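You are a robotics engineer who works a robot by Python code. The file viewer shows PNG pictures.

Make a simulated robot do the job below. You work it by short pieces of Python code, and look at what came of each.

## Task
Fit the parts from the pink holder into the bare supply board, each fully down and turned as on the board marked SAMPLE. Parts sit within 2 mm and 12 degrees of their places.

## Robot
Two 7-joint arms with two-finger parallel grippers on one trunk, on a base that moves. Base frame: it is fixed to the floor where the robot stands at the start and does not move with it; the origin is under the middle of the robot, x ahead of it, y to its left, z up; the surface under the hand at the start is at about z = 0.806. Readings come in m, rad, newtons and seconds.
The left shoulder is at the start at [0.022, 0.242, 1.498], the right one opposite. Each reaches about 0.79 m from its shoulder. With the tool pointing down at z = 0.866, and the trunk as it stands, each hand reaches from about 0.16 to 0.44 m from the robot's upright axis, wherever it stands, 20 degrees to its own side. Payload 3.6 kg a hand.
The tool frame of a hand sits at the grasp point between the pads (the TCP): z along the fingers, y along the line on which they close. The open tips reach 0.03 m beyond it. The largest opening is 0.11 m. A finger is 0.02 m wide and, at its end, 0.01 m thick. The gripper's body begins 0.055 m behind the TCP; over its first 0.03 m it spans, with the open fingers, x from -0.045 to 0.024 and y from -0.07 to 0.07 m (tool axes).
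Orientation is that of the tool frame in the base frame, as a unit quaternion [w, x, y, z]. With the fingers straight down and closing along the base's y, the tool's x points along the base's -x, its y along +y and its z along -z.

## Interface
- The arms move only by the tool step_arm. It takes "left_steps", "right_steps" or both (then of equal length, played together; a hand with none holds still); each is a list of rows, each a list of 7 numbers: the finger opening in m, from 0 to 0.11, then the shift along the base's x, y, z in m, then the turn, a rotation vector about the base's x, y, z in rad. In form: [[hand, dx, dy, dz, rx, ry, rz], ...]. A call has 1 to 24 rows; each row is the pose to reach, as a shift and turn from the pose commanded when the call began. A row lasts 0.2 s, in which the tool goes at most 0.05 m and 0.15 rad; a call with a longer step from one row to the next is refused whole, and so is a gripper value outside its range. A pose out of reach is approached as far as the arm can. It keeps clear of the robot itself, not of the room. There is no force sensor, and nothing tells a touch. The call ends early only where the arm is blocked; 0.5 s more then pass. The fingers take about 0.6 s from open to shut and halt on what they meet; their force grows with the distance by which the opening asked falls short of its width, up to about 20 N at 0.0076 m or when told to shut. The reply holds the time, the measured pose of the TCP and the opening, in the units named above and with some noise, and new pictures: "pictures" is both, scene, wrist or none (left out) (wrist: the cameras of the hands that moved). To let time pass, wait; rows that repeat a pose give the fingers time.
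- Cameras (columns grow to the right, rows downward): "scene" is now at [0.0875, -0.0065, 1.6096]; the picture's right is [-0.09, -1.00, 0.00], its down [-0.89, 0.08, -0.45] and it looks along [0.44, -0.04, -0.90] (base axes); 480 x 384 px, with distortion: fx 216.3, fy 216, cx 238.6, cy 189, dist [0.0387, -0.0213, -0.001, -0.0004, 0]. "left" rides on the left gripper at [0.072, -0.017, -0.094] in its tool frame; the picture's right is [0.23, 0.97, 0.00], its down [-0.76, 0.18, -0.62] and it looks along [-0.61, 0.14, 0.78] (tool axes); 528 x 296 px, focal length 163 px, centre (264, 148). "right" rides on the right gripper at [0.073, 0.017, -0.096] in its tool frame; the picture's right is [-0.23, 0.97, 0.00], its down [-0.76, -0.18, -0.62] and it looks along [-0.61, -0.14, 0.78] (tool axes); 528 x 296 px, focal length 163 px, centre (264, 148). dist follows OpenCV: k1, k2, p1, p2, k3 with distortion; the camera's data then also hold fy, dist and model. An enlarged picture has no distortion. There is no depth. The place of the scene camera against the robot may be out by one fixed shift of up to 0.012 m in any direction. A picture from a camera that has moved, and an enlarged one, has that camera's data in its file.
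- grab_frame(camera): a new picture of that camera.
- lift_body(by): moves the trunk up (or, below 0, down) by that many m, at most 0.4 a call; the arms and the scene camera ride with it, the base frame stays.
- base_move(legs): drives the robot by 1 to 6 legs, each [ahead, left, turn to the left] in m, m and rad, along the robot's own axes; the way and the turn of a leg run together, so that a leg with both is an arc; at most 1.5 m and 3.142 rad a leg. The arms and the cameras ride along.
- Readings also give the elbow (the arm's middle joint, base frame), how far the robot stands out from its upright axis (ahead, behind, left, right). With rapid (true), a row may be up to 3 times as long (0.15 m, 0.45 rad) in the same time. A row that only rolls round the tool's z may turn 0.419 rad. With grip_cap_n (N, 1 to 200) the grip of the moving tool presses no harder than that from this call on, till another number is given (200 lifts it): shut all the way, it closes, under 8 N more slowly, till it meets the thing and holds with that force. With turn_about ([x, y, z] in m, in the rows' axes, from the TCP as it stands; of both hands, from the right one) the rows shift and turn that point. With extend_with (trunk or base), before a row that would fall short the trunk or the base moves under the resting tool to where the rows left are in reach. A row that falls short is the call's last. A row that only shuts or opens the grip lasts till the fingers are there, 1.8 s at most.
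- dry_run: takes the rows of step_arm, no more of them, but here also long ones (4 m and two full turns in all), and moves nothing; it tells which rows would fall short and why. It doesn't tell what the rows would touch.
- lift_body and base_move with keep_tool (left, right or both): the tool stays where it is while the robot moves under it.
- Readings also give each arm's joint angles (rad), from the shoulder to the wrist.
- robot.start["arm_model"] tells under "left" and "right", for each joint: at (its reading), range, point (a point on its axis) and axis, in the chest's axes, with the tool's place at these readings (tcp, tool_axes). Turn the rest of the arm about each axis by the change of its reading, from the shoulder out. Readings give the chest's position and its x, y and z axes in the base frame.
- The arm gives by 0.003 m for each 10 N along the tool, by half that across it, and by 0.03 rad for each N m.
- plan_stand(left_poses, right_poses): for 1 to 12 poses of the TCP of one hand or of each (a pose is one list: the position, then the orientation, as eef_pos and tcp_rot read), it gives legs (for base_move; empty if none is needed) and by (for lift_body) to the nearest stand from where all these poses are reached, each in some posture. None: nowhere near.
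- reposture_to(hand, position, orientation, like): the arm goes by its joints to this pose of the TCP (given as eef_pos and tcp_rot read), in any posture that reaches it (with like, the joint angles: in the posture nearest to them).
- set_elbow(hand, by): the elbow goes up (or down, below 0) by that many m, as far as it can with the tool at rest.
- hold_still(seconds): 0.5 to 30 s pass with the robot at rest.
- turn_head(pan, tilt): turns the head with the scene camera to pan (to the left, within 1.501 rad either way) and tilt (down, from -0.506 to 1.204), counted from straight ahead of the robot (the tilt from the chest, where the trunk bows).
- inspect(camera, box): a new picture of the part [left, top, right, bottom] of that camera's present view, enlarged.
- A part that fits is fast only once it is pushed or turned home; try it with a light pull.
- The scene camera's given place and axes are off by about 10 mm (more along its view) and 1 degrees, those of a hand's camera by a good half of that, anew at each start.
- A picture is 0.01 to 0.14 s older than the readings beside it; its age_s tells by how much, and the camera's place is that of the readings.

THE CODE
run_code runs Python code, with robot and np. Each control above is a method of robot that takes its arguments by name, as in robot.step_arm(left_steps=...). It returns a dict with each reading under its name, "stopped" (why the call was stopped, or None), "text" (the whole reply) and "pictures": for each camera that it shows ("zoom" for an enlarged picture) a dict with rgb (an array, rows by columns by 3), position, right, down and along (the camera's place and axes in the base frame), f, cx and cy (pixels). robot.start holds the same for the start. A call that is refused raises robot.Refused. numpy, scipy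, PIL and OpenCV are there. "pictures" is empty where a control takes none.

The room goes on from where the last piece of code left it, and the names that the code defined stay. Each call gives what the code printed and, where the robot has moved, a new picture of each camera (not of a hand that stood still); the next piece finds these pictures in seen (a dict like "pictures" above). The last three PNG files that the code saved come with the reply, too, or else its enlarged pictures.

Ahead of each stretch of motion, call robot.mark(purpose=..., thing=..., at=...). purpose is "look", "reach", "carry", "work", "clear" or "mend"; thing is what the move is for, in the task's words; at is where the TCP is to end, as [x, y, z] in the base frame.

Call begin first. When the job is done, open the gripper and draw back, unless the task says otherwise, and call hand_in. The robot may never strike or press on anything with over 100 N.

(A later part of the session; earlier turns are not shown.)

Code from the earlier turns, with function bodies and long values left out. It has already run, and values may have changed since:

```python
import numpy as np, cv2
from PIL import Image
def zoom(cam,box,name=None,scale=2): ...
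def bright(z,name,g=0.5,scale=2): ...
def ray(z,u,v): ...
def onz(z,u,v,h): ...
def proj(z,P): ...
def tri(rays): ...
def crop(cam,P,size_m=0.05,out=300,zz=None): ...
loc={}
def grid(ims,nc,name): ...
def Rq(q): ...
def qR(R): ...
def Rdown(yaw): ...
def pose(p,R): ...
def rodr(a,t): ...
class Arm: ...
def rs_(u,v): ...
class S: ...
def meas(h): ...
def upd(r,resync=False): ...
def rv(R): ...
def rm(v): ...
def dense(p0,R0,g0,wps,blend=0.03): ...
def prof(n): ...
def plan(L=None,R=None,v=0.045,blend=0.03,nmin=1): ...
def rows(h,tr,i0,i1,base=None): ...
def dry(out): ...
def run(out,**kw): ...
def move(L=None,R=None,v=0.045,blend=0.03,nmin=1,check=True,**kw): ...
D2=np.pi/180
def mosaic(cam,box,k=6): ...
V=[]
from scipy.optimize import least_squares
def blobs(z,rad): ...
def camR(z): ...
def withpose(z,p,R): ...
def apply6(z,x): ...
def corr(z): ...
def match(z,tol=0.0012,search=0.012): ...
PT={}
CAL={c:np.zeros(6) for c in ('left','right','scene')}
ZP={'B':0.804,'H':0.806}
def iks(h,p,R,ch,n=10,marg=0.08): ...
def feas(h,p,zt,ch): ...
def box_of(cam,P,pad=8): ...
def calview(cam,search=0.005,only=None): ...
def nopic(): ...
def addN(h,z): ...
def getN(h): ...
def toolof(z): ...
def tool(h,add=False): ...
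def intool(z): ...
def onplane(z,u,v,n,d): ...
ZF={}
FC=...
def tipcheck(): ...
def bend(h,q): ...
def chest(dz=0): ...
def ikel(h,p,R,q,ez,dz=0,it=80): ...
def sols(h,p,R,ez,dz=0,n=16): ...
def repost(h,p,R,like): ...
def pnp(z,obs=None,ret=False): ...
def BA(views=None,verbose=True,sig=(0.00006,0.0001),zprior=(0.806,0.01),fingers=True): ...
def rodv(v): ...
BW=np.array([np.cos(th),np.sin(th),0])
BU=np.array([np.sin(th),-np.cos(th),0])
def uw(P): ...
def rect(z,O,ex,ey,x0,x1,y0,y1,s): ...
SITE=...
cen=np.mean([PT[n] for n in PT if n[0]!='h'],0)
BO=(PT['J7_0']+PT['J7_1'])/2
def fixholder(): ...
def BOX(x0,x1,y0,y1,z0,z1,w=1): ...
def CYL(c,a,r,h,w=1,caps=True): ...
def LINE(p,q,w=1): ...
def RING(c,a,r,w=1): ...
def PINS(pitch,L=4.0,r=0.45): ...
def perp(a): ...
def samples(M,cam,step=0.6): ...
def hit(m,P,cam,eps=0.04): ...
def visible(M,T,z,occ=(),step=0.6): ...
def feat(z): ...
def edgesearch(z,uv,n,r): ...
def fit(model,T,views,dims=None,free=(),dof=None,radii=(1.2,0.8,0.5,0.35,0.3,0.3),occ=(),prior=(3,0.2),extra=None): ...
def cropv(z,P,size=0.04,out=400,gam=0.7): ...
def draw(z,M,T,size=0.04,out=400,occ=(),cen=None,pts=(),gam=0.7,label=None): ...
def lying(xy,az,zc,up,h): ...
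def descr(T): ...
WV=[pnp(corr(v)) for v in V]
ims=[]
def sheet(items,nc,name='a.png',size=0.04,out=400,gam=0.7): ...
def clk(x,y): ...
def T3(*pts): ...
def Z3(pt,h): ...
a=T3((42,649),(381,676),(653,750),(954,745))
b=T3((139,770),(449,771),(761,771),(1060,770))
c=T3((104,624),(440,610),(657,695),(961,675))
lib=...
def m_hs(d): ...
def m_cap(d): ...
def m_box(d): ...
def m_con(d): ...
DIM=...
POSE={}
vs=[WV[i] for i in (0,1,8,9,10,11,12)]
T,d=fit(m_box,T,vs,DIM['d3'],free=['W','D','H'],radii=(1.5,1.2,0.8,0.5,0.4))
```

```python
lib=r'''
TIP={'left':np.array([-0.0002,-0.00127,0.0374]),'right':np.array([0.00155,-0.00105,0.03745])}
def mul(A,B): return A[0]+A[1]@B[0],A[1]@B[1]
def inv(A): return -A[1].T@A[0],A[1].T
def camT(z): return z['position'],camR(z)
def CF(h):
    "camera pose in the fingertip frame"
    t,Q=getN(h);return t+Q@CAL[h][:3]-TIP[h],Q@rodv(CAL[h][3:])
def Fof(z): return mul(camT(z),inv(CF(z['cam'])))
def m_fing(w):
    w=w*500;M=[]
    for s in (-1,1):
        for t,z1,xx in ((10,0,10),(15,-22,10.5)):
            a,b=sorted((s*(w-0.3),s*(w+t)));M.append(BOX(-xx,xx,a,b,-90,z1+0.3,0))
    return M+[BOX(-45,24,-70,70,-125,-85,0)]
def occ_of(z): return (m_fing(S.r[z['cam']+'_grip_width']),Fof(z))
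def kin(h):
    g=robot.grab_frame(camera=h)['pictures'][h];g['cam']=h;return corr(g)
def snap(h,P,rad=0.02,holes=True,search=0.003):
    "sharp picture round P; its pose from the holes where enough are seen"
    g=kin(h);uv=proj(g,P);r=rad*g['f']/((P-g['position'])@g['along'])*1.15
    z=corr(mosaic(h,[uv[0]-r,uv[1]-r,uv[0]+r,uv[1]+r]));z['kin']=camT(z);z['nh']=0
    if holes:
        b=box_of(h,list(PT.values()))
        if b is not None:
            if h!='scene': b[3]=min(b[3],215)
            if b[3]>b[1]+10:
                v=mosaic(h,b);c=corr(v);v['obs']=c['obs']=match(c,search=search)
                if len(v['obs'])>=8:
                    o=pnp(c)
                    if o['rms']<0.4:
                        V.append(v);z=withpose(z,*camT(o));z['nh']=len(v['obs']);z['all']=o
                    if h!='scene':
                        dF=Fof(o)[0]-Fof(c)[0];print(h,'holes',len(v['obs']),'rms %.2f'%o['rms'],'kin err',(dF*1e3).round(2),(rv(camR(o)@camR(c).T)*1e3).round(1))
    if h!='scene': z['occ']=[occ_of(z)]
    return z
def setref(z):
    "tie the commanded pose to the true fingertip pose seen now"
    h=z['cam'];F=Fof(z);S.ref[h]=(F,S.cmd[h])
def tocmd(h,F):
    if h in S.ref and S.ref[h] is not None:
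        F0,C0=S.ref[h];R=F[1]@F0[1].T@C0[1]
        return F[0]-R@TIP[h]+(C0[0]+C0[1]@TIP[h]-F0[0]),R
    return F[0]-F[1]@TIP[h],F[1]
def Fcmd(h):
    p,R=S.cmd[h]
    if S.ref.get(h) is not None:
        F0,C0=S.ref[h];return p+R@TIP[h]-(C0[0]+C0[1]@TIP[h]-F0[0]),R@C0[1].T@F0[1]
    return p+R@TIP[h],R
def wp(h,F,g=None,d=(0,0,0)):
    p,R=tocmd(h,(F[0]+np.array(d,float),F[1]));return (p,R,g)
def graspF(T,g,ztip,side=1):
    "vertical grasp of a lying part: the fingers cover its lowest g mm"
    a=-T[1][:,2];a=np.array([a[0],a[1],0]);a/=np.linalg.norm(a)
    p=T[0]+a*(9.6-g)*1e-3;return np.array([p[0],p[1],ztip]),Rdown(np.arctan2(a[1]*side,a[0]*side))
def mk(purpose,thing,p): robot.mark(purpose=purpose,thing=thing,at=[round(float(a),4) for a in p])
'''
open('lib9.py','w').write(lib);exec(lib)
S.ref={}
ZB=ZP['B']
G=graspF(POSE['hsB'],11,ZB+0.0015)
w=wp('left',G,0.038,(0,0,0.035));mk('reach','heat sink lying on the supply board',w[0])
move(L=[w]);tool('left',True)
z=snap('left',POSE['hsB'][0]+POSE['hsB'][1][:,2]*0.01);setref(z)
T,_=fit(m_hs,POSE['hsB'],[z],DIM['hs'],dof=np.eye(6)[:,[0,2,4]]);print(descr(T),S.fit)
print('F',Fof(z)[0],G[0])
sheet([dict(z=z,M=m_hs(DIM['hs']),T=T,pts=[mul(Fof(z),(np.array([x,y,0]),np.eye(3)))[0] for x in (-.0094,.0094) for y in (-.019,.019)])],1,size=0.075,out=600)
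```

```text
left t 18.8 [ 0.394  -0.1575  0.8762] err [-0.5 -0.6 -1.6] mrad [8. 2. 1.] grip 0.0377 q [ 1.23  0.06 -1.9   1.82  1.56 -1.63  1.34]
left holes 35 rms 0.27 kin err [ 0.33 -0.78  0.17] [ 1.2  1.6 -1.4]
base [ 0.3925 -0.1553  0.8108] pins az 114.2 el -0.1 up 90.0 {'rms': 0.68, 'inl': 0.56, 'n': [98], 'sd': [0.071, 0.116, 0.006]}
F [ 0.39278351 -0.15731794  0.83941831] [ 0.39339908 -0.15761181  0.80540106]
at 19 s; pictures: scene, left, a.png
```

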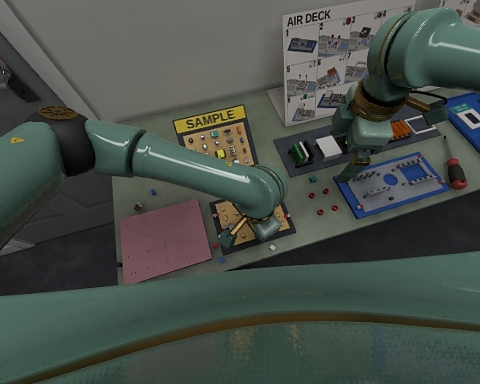

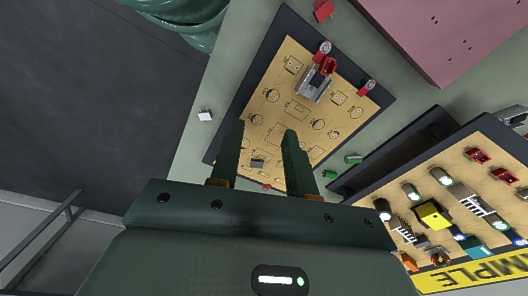

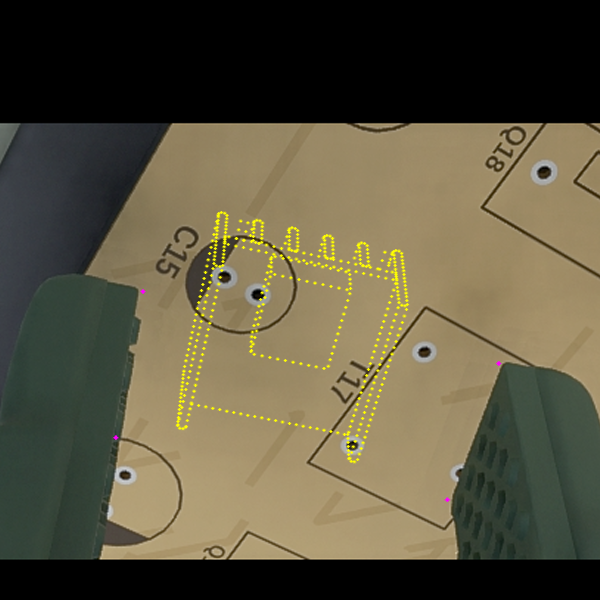

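```python
a=mosaic('left',[180,0,400,200],3);Image.fromarray(a['rgb']).resize((a['rgb'].shape[1]*3//2,a['rgb'].shape[0]*3//2),Image.LANCZOS).save('a.png')
b=mosaic('right',[250,60,370,180],6);Image.fromarray(b['rgb']).save('b.png')
c=mosaic('scene',[105,150,305,290],4);Image.fromarray(c['rgb']).save('c.png')
```

```text
at 19 s; pictures: a.png, b.png, c.png
```

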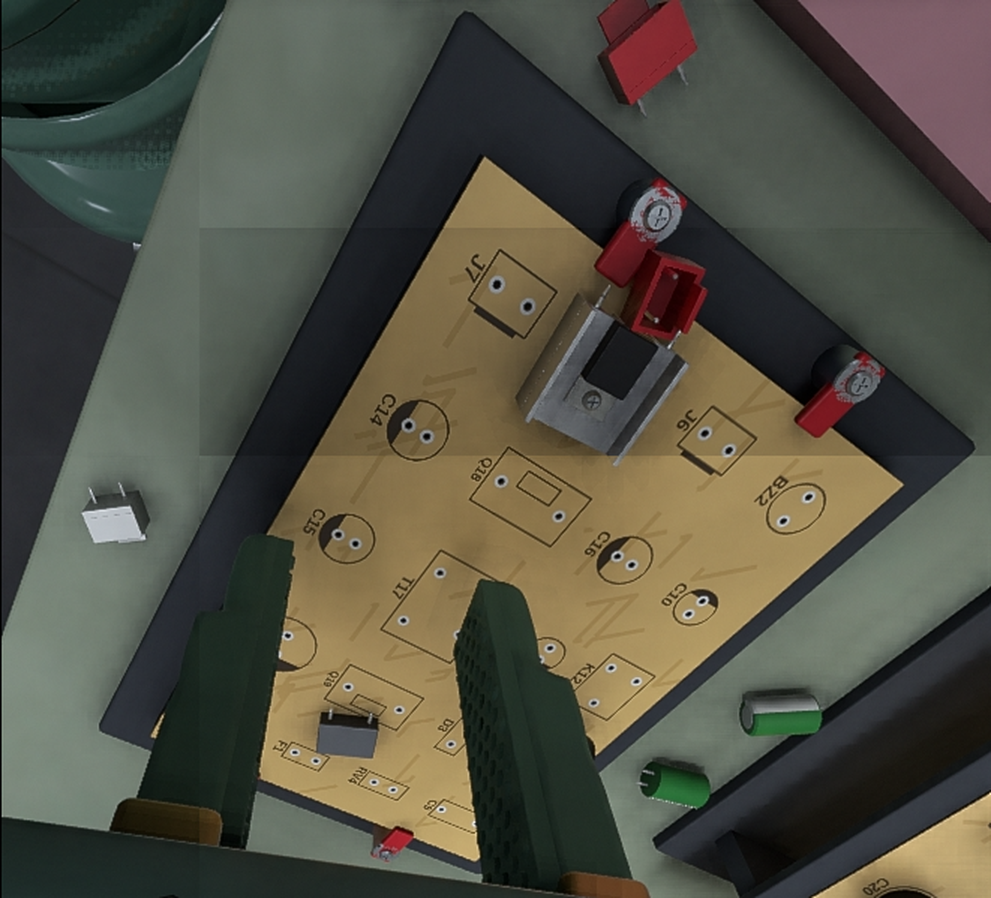

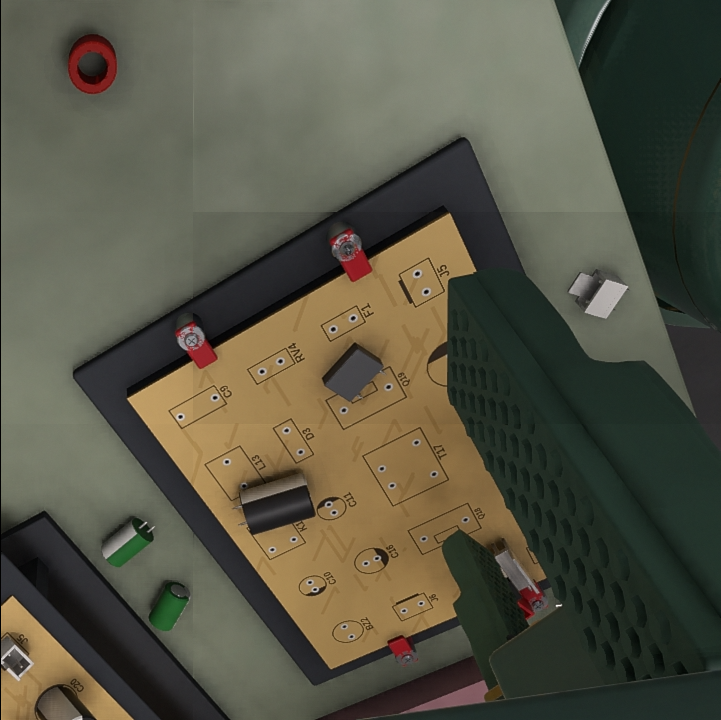

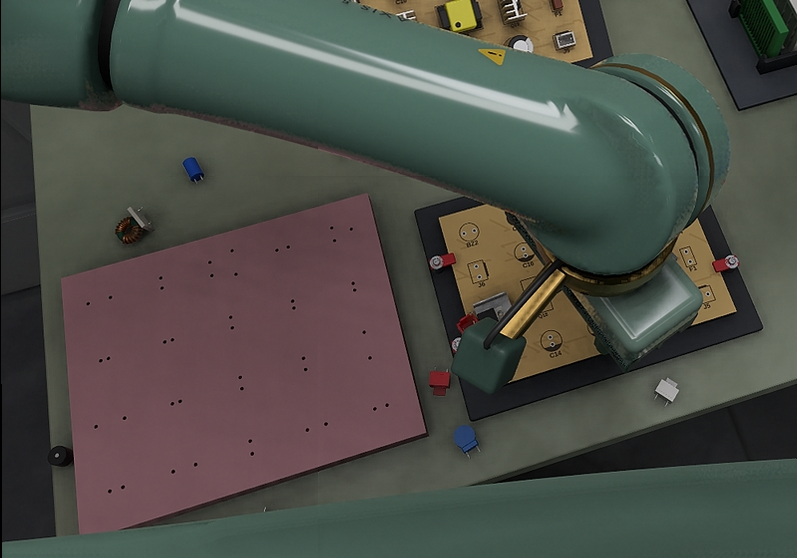

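```python
PT['C15_0']=BO+(67*BU-2.5*BW)*1e-3;PT['C15_1']=BO+(67*BU+2.5*BW)*1e-3
PT['L13_1']=BO+(102*BU+90*BW)*1e-3
def UW(u,w,z=0): return BO+(u*BU+w*BW)*1e-3+[0,0,z*1e-3]
zl=snap('left',UW(0,28,6),0.04); zs=snap('scene',UW(0,28,6),0.04); zr=snap('right',UW(30,28,20),0.05)
print([ (n,(zl['all']['obs'][n]-proj(zl['all'],PT[n])).round(1)) for n in zl['all']['obs'] if np.abs(zl['all']['obs'][n]-proj(zl['all'],PT[n])).max()>0.4])
F=Fof(zl)
Image.fromarray(rect(zl['all'],BO+[0,0,0.007],BU,BW,-40,60,-15,75,9)).save('b.png')
sheet([dict(z=zl,cen=UW(0,28,6)),dict(z=zr,cen=UW(40,28,20),pts=[mul(F,(np.array([x,y,0]),np.eye(3)))[0] for x in (-.0094,.0094) for y in (-.019,.019)],size=0.1)],2,size=0.06,out=600)
```

```text
left holes 36 rms 0.30 kin err [ 0.22 -0.68  0.37] [ 1.2  1.5 -1.6]
right holes 31 rms 0.05 kin err [-0.47 -0.04 -0.09] [ 0.4  1.2 -1. ]
[('C20_0', array([ 1.2, -0.2])), ('T17_2', array([-2.1, -0.5]))]
at 19 s; pictures: b.png, a.png
```

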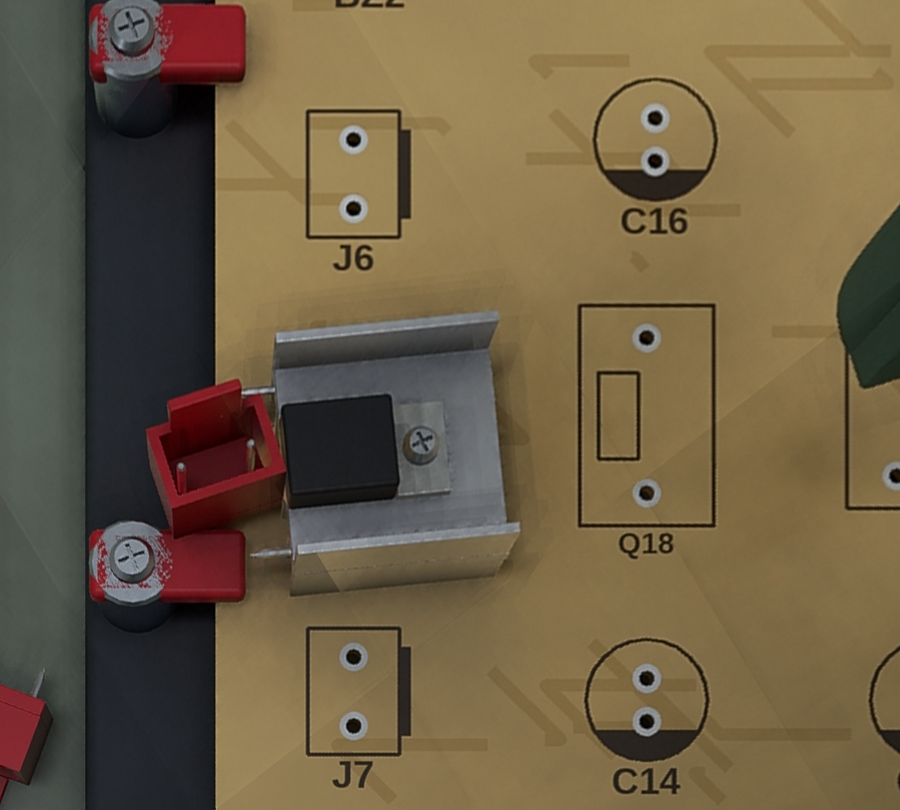

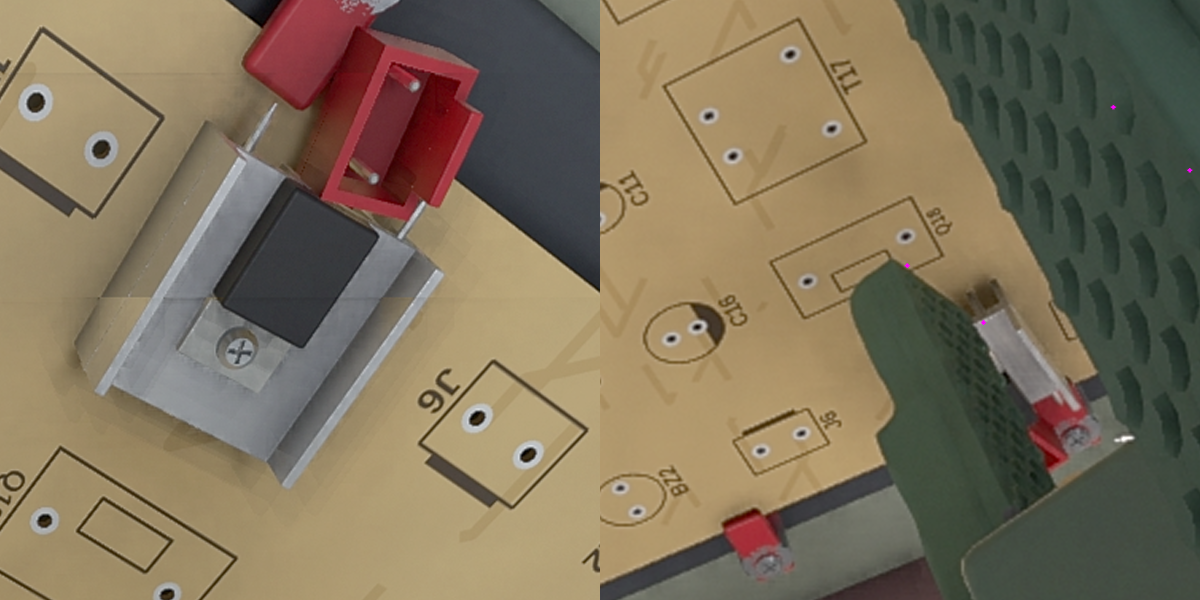

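```python
T=lying(UW(4.5,28)[:2],102.5,0.8109,90,24)
DIM['hs'].update(W=23.85,D=13.85,H=23.9,tz0=0.1)
T,_=fit(m_hs,T,[zl,zs],DIM['hs'],radii=(2,1.5,1,0.7,0.4,0.3));print(descr(T),S.fit);POSE['hsB']=T
DIM['con']=dict(W=13,D=9,H=12,t=1.0,tw=4,ty0=3.5,ty1=5.0,tz0=1,tz1=16,L=4.5)
zt=snap('left',F[0],0.03,False);zt=withpose(zt,*camT(zl));Fl=Fof(zl)
cs=[mul(Fl,(np.array([x,y,0]),np.eye(3)))[0] for y in (-.01885,.01885) for x in (.0094,-.0094)]
sheet([dict(z=zt,cen=c,pts=[c],gam=0.5) for c in cs]+[dict(z=zr,cen=cs[2]*0.5+cs[3]*0.5,pts=cs[2:],size=0.03,gam=0.5),dict(z=zs,cen=cs[2]*0.5+cs[3]*0.5,pts=cs,size=0.07,gam=0.5)],3,size=0.014,out=400)
```

```text
base [ 0.4116 -0.0884  0.8056] pins az 101.5 el -4.1 up 87.3 {'rms': 0.6, 'inl': 0.65, 'n': [325, 199], 'sd': [0.159, 0.381, 0.049, 0.007, 0.003, 0.005]}
at 19 s; pictures: a.png
```

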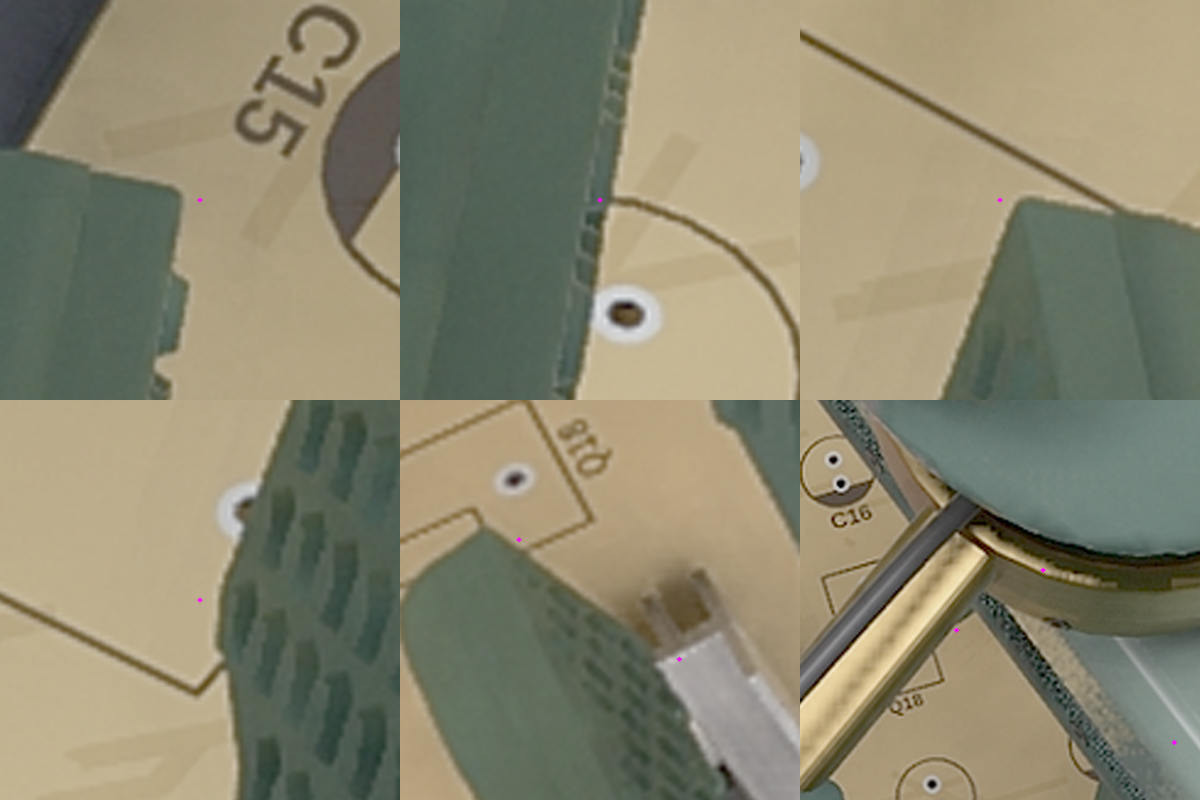

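```python
def ray_in(rayw,Tl): return Tl[1].T@(rayw[0]-Tl[0]),Tl[1].T@rayw[1]
Tl=(Fl[0]-Fl[1]@TIP['left'],Fl[1])
obs=[(ray_in(clk(183,189),Tl),1,-1,0.0377),(ray_in(clk(1017,196),Tl),1,1,0.0377),(ray_in(clk(224,590),Tl),-1,1,0.0377)]
for sg in (-1,1):
    for k in range(2): obs.append((ray(intool(corr(ZF['left',sg])),*FC['left',sg][k]),1-2*k,sg,0.1097))
def rs(x,obs):
    r=[]
    for (p,d),sx,sy,w in obs:
        X=x[:3]+[sx*x[3],sy*(w/2+x[4]),0]; r+=list(np.cross(X-p,d)*1e3)
    return np.array(r)
s=least_squares(rs,[0,0,0.038,0.0094,0.0007],args=(obs,),x_scale=1e-3);print((s.x*1e3).round(2),np.abs(s.fun).max())
o2=obs+[(ray_in(clk(483,525),Tl),-1,1,0.0377)]
print('R cam miss',rs(s.x,o2)[-3:].round(2))
s2=least_squares(rs,s.x,args=(o2,),x_scale=1e-3);print((s2.x*1e3).round(2),np.abs(s2.fun).max())
ob=[]
for sg in (-1,1):
    for k in range(2): ob.append((ray(intool(corr(ZF['right',sg])),*FC['right',sg][k]),1-2*k,sg,0.1101))
s3=least_squares(lambda x:rs(np.r_[x,s.x[4]],ob),[0,0,0.038,0.0094],x_scale=1e-3);print((s3.x*1e3).round(2),np.abs(s3.fun).max())
sheet([dict(z=z,M=m_hs(DIM['hs']),T=POSE['hsB']) for z in (zl,zs)],2,size=0.05,out=500)
```

```text
[-1.37 -0.9  39.61  9.55  0.97] 0.24411379427917435
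R cam miss [-0.11  0.07  0.07]
[-1.36 -0.89 39.58  9.55  0.97] 0.2452938492054635
[ 0.23 -1.39 39.71  9.42] 0.19458650523945104
at 19 s; pictures: a.png
```

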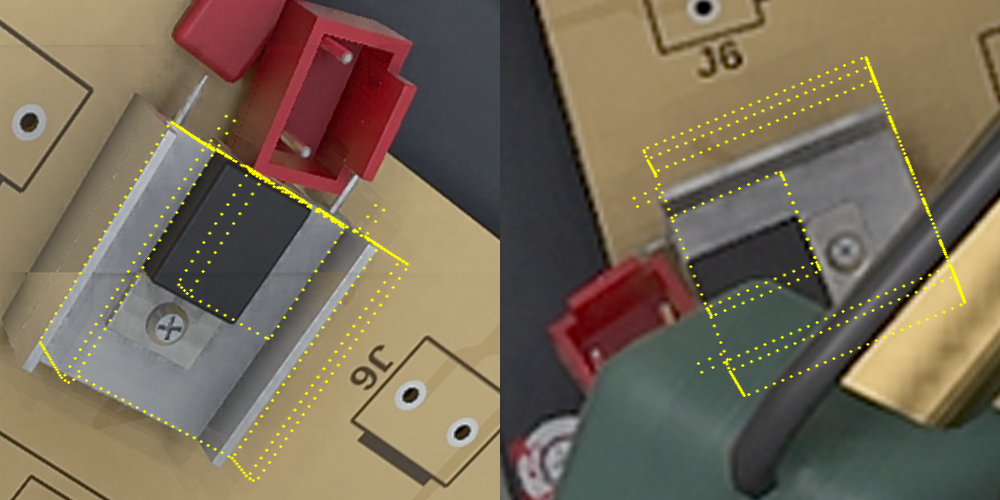

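```python
TIP={'left':np.array([-0.00136,-0.0009,0.0396]),'right':np.array([0.00023,-0.00139,0.0397])}
zl['occ']=[occ_of(zl)];setref(zl)
T=lying(UW(3,24.3)[:2],102,0.8109,90,24)
T,_=fit(m_hs,T,[zl,zs],DIM['hs'],dof=np.eye(6)[:,[0,2,4]],radii=(1.5,1,0.7,0.4,0.3));T,_=fit(m_hs,T,[zl,zs],DIM['hs'],radii=(0.5,0.4,0.3));print(descr(T),S.fit,uw(T[0]));POSE['hsB']=T
# red socket standing
a=np.array([406.3,-85.5]);b=np.array([402.9,-78.1]);x=np.r_[(a-b)/np.linalg.norm(a-b),0];zz=np.array([0,0,1.])
T=(np.r_[(a+b)/2e3,ZB],np.column_stack([x,np.cross(zz,x),zz]))
vs=[WV[0],WV[8],WV[10],zl]
T,d=fit(m_con,T,vs,DIM['con'],free=['W','D','H','t','tw','ty0','ty1','tz1'],radii=(1,0.8,0.6,0.4,0.3,0.3));print(descr(T),{k:round(v,2) for k,v in d.items()},S.fit['rms'],S.fit['inl'],uw(T[0]))
POSE['redA']=T
sheet([dict(z=z,M=m_hs(DIM['hs']),T=POSE['hsB'],size=0.05) for z in (zl,zs)]+[dict(z=z,M=m_con(d),T=T) for z in vs],3,size=0.03,out=400)
```

```text
base [ 0.4055 -0.089   0.8101] pins az 102.0 el -0.0 up 90.3 {'rms': 0.43, 'inl': 0.79, 'n': [574, 309], 'sd': [0.082, 0.194, 0.032, 0.005, 0.002, 0.003]} [-8.46813544 23.02104389]
base [ 0.4044 -0.0816  0.807 ] pins az -163.5 el -89.2 up -98.1 {'W': 12.98, 'D': 9.04, 'H': 8.9, 't': 1.12, 'tw': 3.95, 'ty0': 3.29, 'ty1': 4.44, 'tz0': 1, 'tz1': 13.8, 'L': 4.5} 0.24 0.95 [-15.98489923  22.68736606]
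at 19 s; pictures: a.png
```

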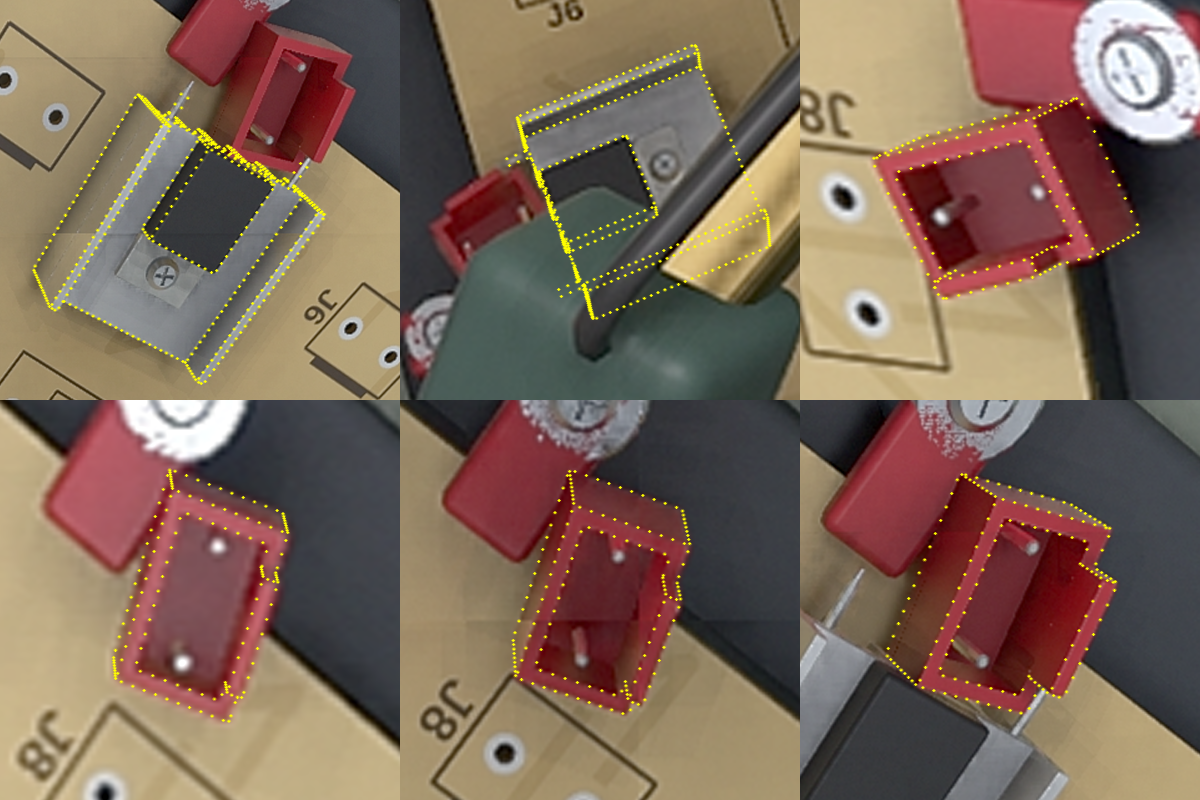

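```python
T=lying(UW(3,24.3)[:2],102,0.8109,90,24)
T,_=fit(m_hs,T,[zl],DIM['hs'],dof=np.eye(6)[:,[0,2,4]],radii=(1.5,1,0.7,0.4,0.3));print(descr(T),S.fit,uw(T[0]));POSE['hsB']=T
def plane_match(views,u,w,half,zs_):
    "height at which a patch looks the same in all views"
    out=[]
    for h in zs_:
        P=[cv2.GaussianBlur(rect(z,UW(u,w,h),BU,BW,-half,half,-half,half,8).astype(np.float32),(0,0),1) for z in views]
        P=[(p-p.mean((0,1)))/p.std() for p in P]
        out.append(np.mean([(P[i]*P[j]).mean() for i in range(len(P)) for j in range(i)]))
    return zs_[int(np.argmax(out))],round(max(out),2)
vv=[WV[0],WV[10],WV[8],zl['all']]
print('clip',plane_match(vv,-13,73,4,np.arange(0,10,0.25)),'screw',plane_match(vv,-24,73,2.5,np.arange(0,12,0.25)))
ims=[rect(z,UW(0,0,h),BU,BW,-35,5,0,40,8) for h in (3,6) for z in vv]
grid(ims,4,'a.png')
```

```text
base [ 0.4053 -0.089   0.8109] pins az 102.0 el -0.0 up 90.0 {'rms': 0.57, 'inl': 0.65, 'n': [575], 'sd': [0.026, 0.021, 0.002]} [-8.54281458 22.76375113]
clip (0.0, 0.44) screw (4.25, 0.6)
at 19 s; pictures: a.png
```

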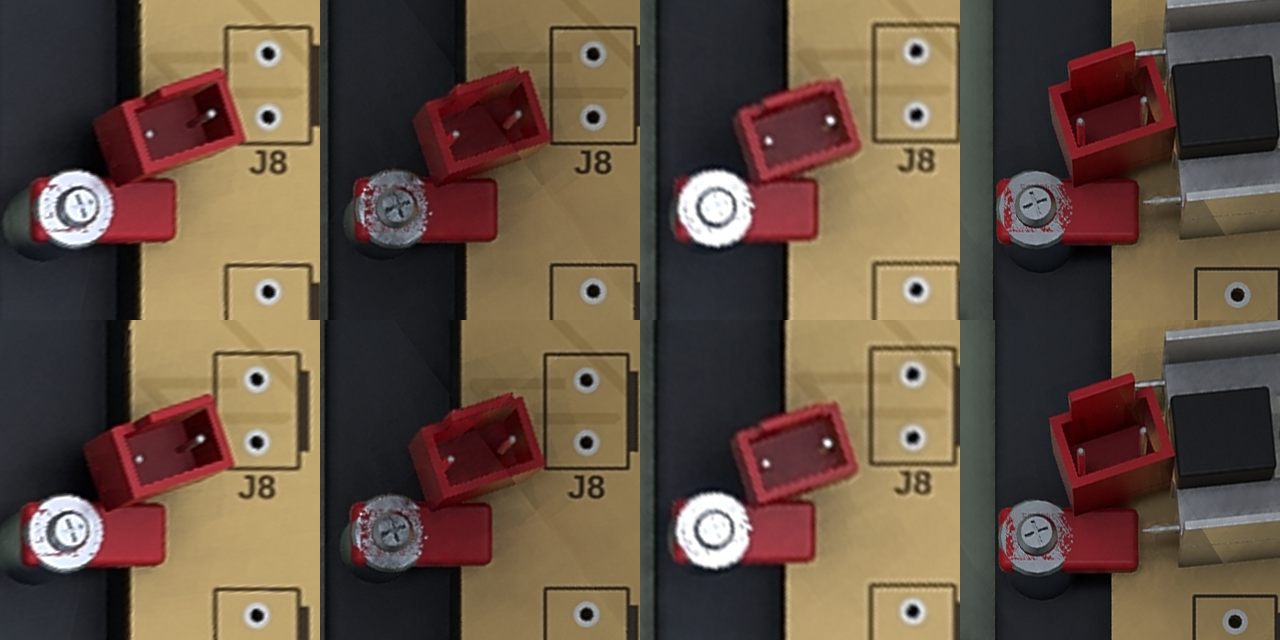

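```python
G=graspF(POSE['hsB'],12.5,ZB+0.0045)
w=wp('left',G,0.036,(0,0,0.022));mk('mend','heat sink that slid to the red socket',w[0])
move(L=[w]);tool('left',True)
z=snap('left',POSE['hsB'][0]+POSE['hsB'][1][:,2]*0.01,0.025);setref(z)
T,_=fit(m_hs,POSE['hsB'],[z],DIM['hs'],radii=(0.8,0.5,0.3,0.3));print(descr(T),S.fit)
T,_=fit(m_hs,T,[z,zl],DIM['hs'],radii=(0.8,0.5,0.3,0.3));print(descr(T),S.fit)
def tips(z,w=None):
    w=S.r[z['cam']+'_grip_width'] if w is None else w
    return [mul(Fof(z),(np.array([x,y*(w/2+0.001),0]),np.eye(3)))[0] for x in (-.0095,.0095) for y in (-1,1)]
print('F',Fof(z)[0],G[0])
sheet([dict(z=z,M=m_hs(DIM['hs']),T=T,pts=tips(z))],1,size=0.06,out=600)
```

```text
left t 20.0 [ 0.4064 -0.0901  0.8675] err [-0.8  0.3 -3.5] mrad [ 1. -3.  6.] grip 0.0358 q [ 1.24  0.28 -1.94  1.98  1.46 -1.58  1.06]
left holes 28 rms 0.37 kin err [0.31 0.02 0.74] [0.3 1.1 0.3]
base [ 0.4055 -0.0896  0.8098] pins az 102.0 el 0.0 up 89.8 {'rms': 0.38, 'inl': 0.88, 'n': [543], 'sd': [0.044, 0.258, 0.158, 0.005, 0.002, 0.004]}
base [ 0.4053 -0.0891  0.8108] pins az 102.1 el 0.4 up 90.4 {'rms': 0.53, 'inl': 0.74, 'n': [536, 574], 'sd': [0.026, 0.066, 0.025, 0.003, 0.002, 0.002]}
F [ 0.40630058 -0.09219859  0.82940716] [ 0.40588723 -0.09183429  0.80840106]
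at 20 s; pictures: scene, left, a.png
```

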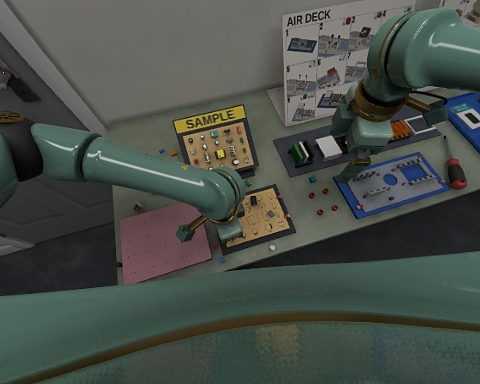

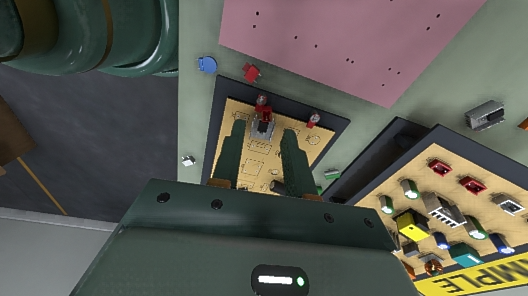

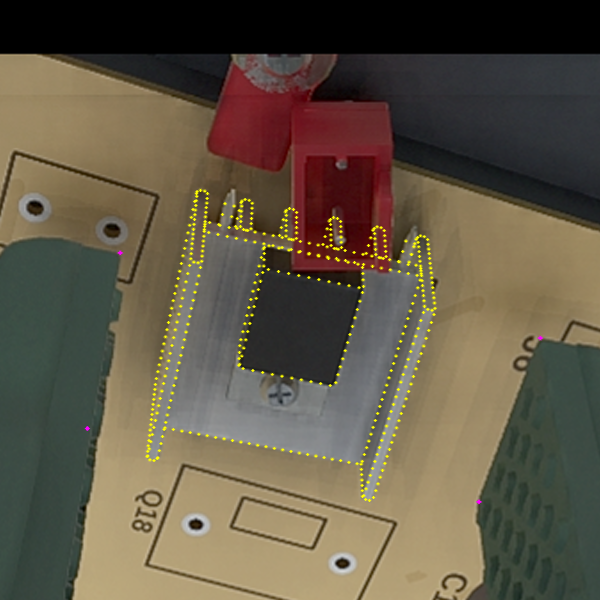

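```python
lib=r'''
def pnp(z,obs=None):
    obs=obs or z['obs'];X=np.array([PT[n] for n in obs]);uv=np.array(list(obs.values()));k=np.ones(len(X),bool);x=np.zeros(6)
    for it in range(3):
        s=least_squares(lambda x:(proj(apply6(z,x),X[k])-uv[k]).ravel(),x,x_scale=1e-3,loss='soft_l1',f_scale=0.3);x=s.x
        e=np.linalg.norm(proj(apply6(z,x),X)-uv,axis=1);k2=e<max(0.35,3*np.median(e))
        if (k2==k).all() or k2.sum()<5: break
        k=k2
    o=apply6(z,x);o['rms']=np.sqrt(np.mean(s.fun**2));o['good']=[n for n,a in zip(obs,k) if a];return o
def setF(h,F): S.cmd[h]=(F[0]-F[1]@TIP[h],F[1]);S.ref[h]=None
def setref(z): setF(z['cam'],Fof(z))
def run(out,**kw):
    n=len(next(iter(out.values()))[0]); k=int(np.ceil(n/24)); ed=np.linspace(0,n,k+1).round().astype(int)
    S.off={h:(meas(h)[0]-S.cmd[h][0],meas(h)[1]@S.cmd[h][1].T) for h in out}
    for a,b in zip(ed[:-1],ed[1:]):
        r=robot.step_arm(**{h+'_steps':rows(h,tr,a,b) for h,tr in out.items()},**kw); upd(r)
        for h,tr in out.items(): S.cmd[h]=(tr[0][b-1].copy(),tr[1][b-1].copy()); S.grip[h]=float(tr[2][b-1])
        bad=r['stopped'] or any(np.linalg.norm(meas(h)[0]-S.off[h][0]-S.cmd[h][0])>0.012 for h in out)
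        if bad:
            print('!!STOP',r['text']); upd(r,True); raise RuntimeError('stopped')
    for h in out:
        p,Rm=meas(h); print(h[0].upper(),'t',r['t'],'err',((p-S.off[h][0]-S.cmd[h][0])*1e3).round(1),(rv(S.off[h][1].T@Rm@S.cmd[h][1].T)*1e3).round(0),'grip',r[h+'_grip_width'],'q',np.round(r[h+'_joint angles'],1))
    return r
def check(out):
    d=dry(out)
    if any('every row' not in t for t in d): print(d); raise RuntimeError('dry run')
def move(L=None,R=None,v=0.045,blend=0.03,nmin=1,chk=True,**kw):
    out=plan(L,R,v,blend,nmin)
    if chk: check(out)
    return run(out,**kw)
def seq(*parts):
    "join plans; each part is a dict of plan() arguments, or ('grip',{hand:opening},nrows)"
    c0=dict(S.cmd);g0=dict(S.grip);hs=set()
    for p in parts: hs|=set(p[1]) if isinstance(p,tuple) else {h for h,k in (('left','L'),('right','R')) if p.get(k)}
    acc={h:([],[],[]) for h in hs}
    try:
        for p in parts:
            if isinstance(p,tuple):
                n=p[2];o={h:(np.tile(S.cmd[h][0],(n,1)),np.tile(S.cmd[h][1],(n,1,1)),np.full(n,g)) for h,g in p[1].items()}
            else: o=plan(**p);n=len(next(iter(o.values()))[0])
            for h in hs:
                tr=o.get(h) or (np.tile(S.cmd[h][0],(n,1)),np.tile(S.cmd[h][1],(n,1,1)),np.full(n,S.grip[h]))
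                for a,b in zip(acc[h],tr): a.extend(b)
                S.cmd[h]=(tr[0][-1],tr[1][-1]);S.grip[h]=float(tr[2][-1])
    finally: S.cmd=c0;S.grip=g0
    return {h:tuple(np.array(a) for a in acc[h]) for h in hs}
def go(*parts,chk=True,**kw):
    out=seq(*parts)
    if chk: check(out)
    return run(out,**kw)
'''
open('lib10.py','w').write(lib);exec(lib)
setref(z);POSE['hsB']=T
G=graspF(T,12.5,ZB+0.0048)
mk('reach','heat sink',tocmd('left',G)[0])
go(dict(L=[wp('left',G)],v=0.012),('grip',{'left':0.0},1))
z=snap('left',T[0]+T[1][:,2]*0.01,0.02);print('F-G',((Fof(z)[0]-G[0])*1e3).round(2))
T,_=fit(m_hs,POSE['hsB'],[z],DIM['hs'],radii=(1,0.8,0.5,0.3,0.3));print(descr(T),S.fit)
sheet([dict(z=z,M=m_hs(DIM['hs']),T=T,pts=tips(z))],1,size=0.05,out=500)
```

```text
L t 21.3 err [-0.8 -0.1  1.8] [-2.  1.  4.] grip 0.0236 q [ 1.2  0.3 -2.   1.9  1.4 -1.5  1. ]
left holes 24 rms 0.10 kin err [-0.69  0.38  1.1 ] [ 1.   1.2 -1.1]
F-G [-0.27  1.15  0.31]
base [ 0.4052 -0.0892  0.8107] pins az 101.9 el 0.3 up 90.1 {'rms': 0.34, 'inl': 0.89, 'n': [325], 'sd': [0.072, 0.36, 0.257, 0.005, 0.003, 0.006]}
at 21 s; pictures: scene, left, a.png
```

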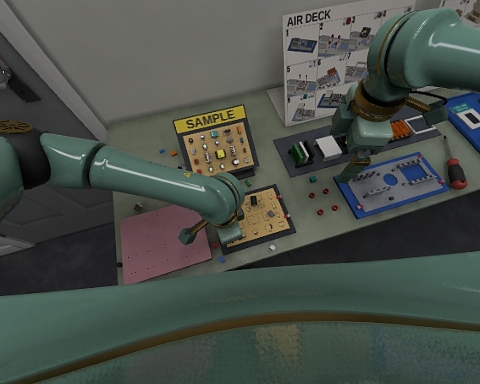

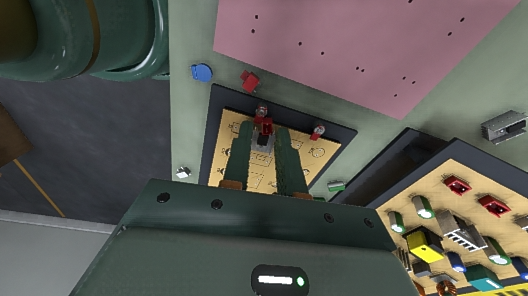

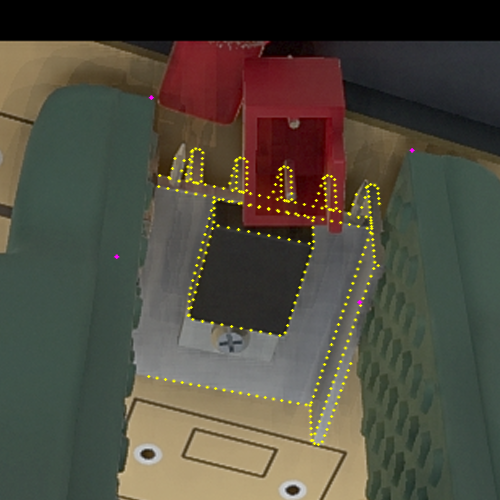

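```python
lib=r'''
def Rside(phi):
    "tool z level toward azimuth phi, tool x down"
    z=np.array([np.cos(phi),np.sin(phi),0]);x=np.array([0,0,-1.]);return np.column_stack([x,np.cross(z,x),z])
def check(out):
    n=len(next(iter(out.values()))[0]);idx=np.unique(np.linspace(0,n-1,min(n,24)).round().astype(int))
    d=robot.dry_run(**{h+'_steps':[rows(h,tr,i,i+1)[0] for i in idx] for h,tr in out.items()})['text']
    if 'every row' not in d: print(d); raise RuntimeError('dry run')
def rel(T): return '%s rot %s'%((T[0]*1e3).round(2),np.round(T[1],3).tolist())
'''
open('lib11.py','w').write(lib);exec(lib)
setref(z);S.LP=mul(inv(Fof(z)),T);print(rel(S.LP))
AZU=np.degrees(np.arctan2(BU[1],BU[0]))%360;AZW=np.degrees(np.arctan2(BW[1],BW[0]));print(AZU,AZW)
HP=np.array([0.45,-0.16,0.965])
RL=Rside(AZU*D2);FL=(HP-RL@S.LP[0],RL);Tp=mul(FL,S.LP)
FR=(HP+[0,0,0.024+0.018],Rdown(AZU*D2))
F0=Fcmd('left')
mk('carry','heat sink, upright to the right hand',tocmd('left',FL)[0])
out=seq(dict(L=[wp('left',F0,None,(0,0,0.07)),wp('left',FL)],R=[wp('right',FR,0.036)]));print(len(out['left'][0]))
check(out);run(out)
for h in ('left','right'): tool(h,True)
zl=snap('left',Tp[0]+[0,0,0.015],0.03,False);zr=snap('right',Tp[0]+[0,0,0.015],0.025)
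Tp=mul(Fof(zl),S.LP)
occ=[occ_of(zl),occ_of(zr)];zl['occ']=zr['occ']=occ
sheet([dict(z=z,M=m_hs(DIM['hs']),T=Tp,pts=tips(zl)+tips(zr),cen=Tp[0]+[0,0,0.02]) for z in (zl,zr)],2,size=0.075,out=600)
```

```text
[ 1.6  -0.03 -1.74] rot [[-0.006, -0.008, -1.0], [1.0, 0.002, -0.006], [0.002, -1.0, 0.008]]
276.3793037560056 6.3793037560055765
16
L t 25.3 err [0.8 0.3 0.6] [ 6. -1. -1.] grip 0.0231 q [ 0.6  0.8 -1.5  1.9  0.3  0.3  0.2]
R t 25.3 err [ 1.2  0.  -1.2] [ 4. -1. -1.] grip 0.0363 q [ 1.5  0.4 -1.5  2.1  2.1 -2.   0.6]
right holes 45 rms 0.06 kin err [-1.49 -0.28  0.99] [-0.1  1.   0.3]
at 25 s; pictures: scene, right, left, a.png
```

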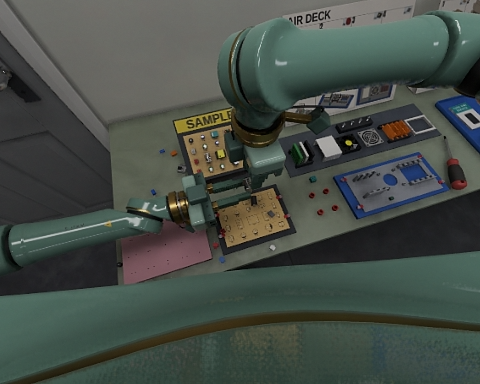

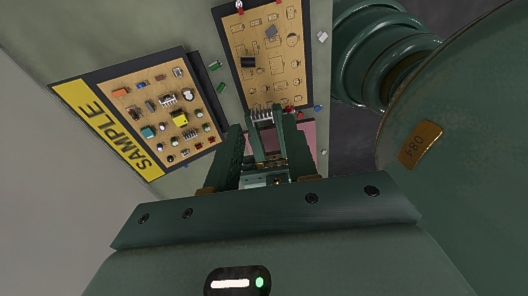

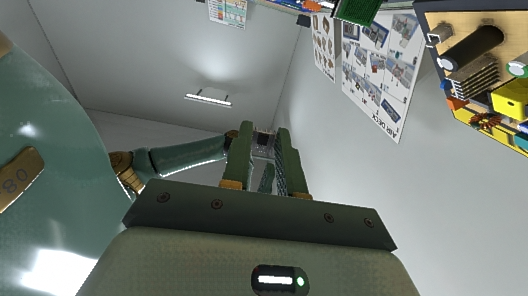

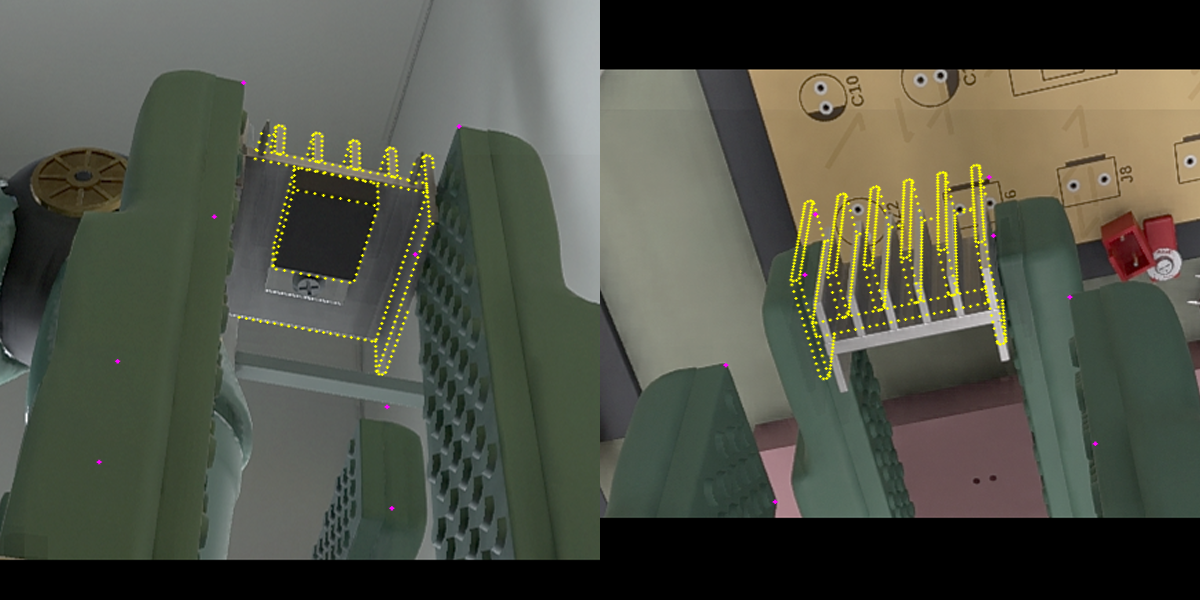

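```python
best=[]
for dz in (0,0.005,0.0096,0.014):
    T0=(Tp[0]-dz*(Fof(zl)[1][:,2]+[0,0,1]),Tp[1])
    zr['occ']=[occ_of(zr),(m_fing(0.0235),(Fof(zl)[0]+T0[0]-Tp[0],Fof(zl)[1]))]
    T,_=fit(m_hs,T0,[zr],DIM['hs'],radii=(1.2,0.8,0.5,0.3,0.3,0.3),prior=(5,0.02));print(dz,((T[0]-Tp[0])*1e3).round(2),(rv(T[1]@Tp[1].T)*1e3).round(1),S.fit);best.append((S.fit['inl'],T))
T=max(best,key=lambda b:b[0])[1]
zl2=withpose(zl,*mul(mul(T,inv(Tp)),camT(zl)))
sheet([dict(z=z,M=m_hs(DIM['hs']),T=T,pts=tips(zl2)+tips(zr),cen=T[0]+[0,0,0.02]) for z in (zl2,zr)],2,size=0.075,out=600)
```

```text
0 [-0.53  0.19  1.44] [ -5.1  14.7 -11.8] {'rms': 0.55, 'inl': 0.69, 'n': [217], 'sd': [0.099, 0.257, 0.408, 0.009, 0.004, 0.005]}
0.005 [ -0.28   9.69 -12.92] [-5.8  3.8  3.2] {'rms': 0.27, 'inl': 0.97, 'n': [361], 'sd': [0.07, 0.158, 0.318, 0.004, 0.003, 0.004]}
0.0096 [-1.47  8.86 -6.33] [30.4  0.7 10.7] {'rms': 0.53, 'inl': 0.7, 'n': [290], 'sd': [0.08, 0.212, 0.381, 0.007, 0.003, 0.005]}
0.014 [ -1.25  13.76 -13.8 ] [ 15.7 -14.6  19.7] {'rms': 0.57, 'inl': 0.65, 'n': [205], 'sd': [0.091, 0.272, 0.472, 0.011, 0.004, 0.006]}
at 25 s; pictures: a.png
```

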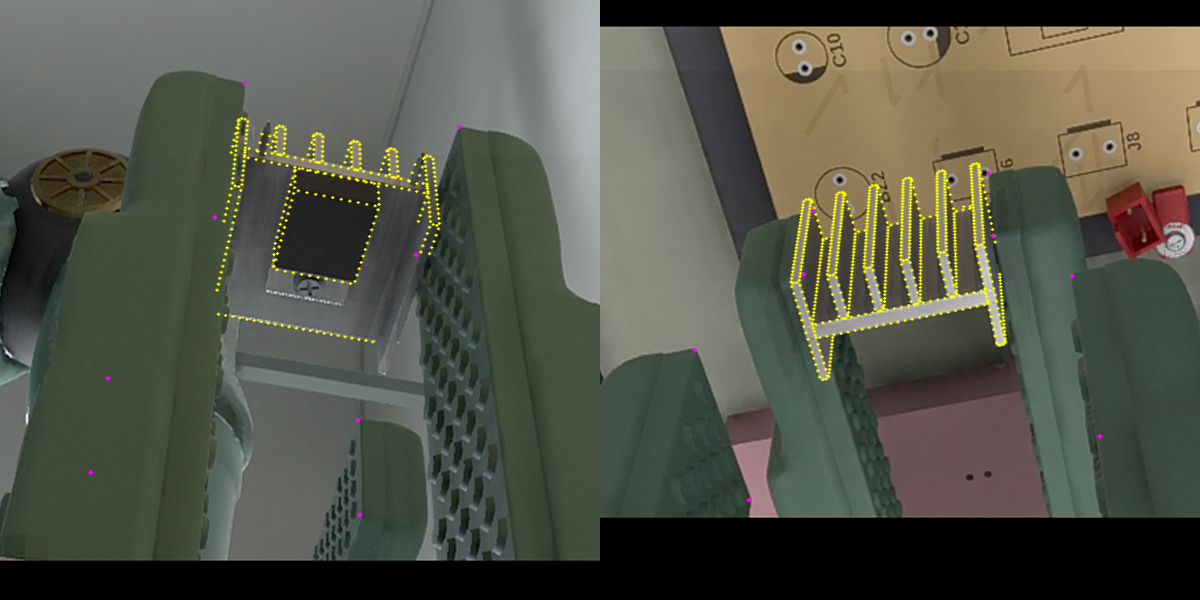

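```python
DZ=0.0096;dz=np.array([0,0,DZ])
for n in PT: PT[n]=PT[n]+dz
BO=BO+dz;ZP['B']+=DZ;ZP['H']+=DZ;ZB=ZP['B']
for n in POSE: POSE[n]=(POSE[n][0]+dz,POSE[n][1])
for n in loc: loc[n]=loc[n]+dz
for h in ('left','right'):
    CAL[h][:3]+=getN(h)[1].T@(-dz);TIP[h]=TIP[h]-dz
CAL['scene'][:3]+=camR(V[12]).T@dz
WV=[pnp(corr(v)) for v in V]
Tw=(T[0]+dz,T[1])
zl=snap('left',Tw[0]+[0,0,0.015],0.03,False);zr=snap('right',Tw[0]+[0,0,0.015],0.025)
Tk=mul(Fof(zl),S.LP);print('left kin err',((Tw[0]-Tk[0])*1e3).round(2))
lib=r'''
def tipobs(z,other):
    return
def place(zl,T,LP): 
    "move the giver's picture so that the part it holds is at T"
    o=withpose(zl,*mul(mul(T,inv(LP)),CF(zl['cam'])));return o
'''
exec(lib)
# refine the part in the left hand, then in the right camera
zl['occ']=[occ_of(zl)]
T1,_=fit(m_hs,Tk,[zl],DIM['hs'],radii=(0.5,0.3,0.3),prior=(0.3,0.01));S.LP=mul(inv(Fof(zl)),T1);print(rel(S.LP),S.fit)
zr['occ']=[occ_of(zr),(m_fing(0.0235),mul(Tw,inv(S.LP)))]
Tw,_=fit(m_hs,Tw,[zr],DIM['hs'],radii=(0.5,0.3,0.3),prior=(1,0.01));print(descr(Tw),S.fit)
setref(zr);setF('left',mul(Tw,inv(S.LP)))
print('part in R',rel(mul(inv(Fof(zr)),Tw)))
nopic()
```

```text
right holes 45 rms 0.05 kin err [-1.46 -0.24  1.  ] [-0.1  1.   0.4]
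left kin err [ 0.79  0.15 -3.35]
[ 1.73 -0.   -1.56] rot [[-0.007, 0.003, -1.0], [1.0, 0.002, -0.007], [0.002, -1.0, -0.003]] {'rms': 0.38, 'inl': 0.92, 'n': [320], 'sd': [0.045, 0.202, 0.143, 0.005, 0.003, 0.005]}
base [ 0.4499 -0.152   0.9619] pins az 80.1 el -89.7 up 73.6 {'rms': 0.27, 'inl': 0.97, 'n': [389], 'sd': [0.062, 0.149, 0.292, 0.004, 0.002, 0.003]}
part in R [-7.82 -2.43 55.55] rot [[-0.005, -1.0, 0.004], [-1.0, 0.005, -0.001], [0.0, -0.004, -1.0]]
at 25 s; pictures: a.png
```

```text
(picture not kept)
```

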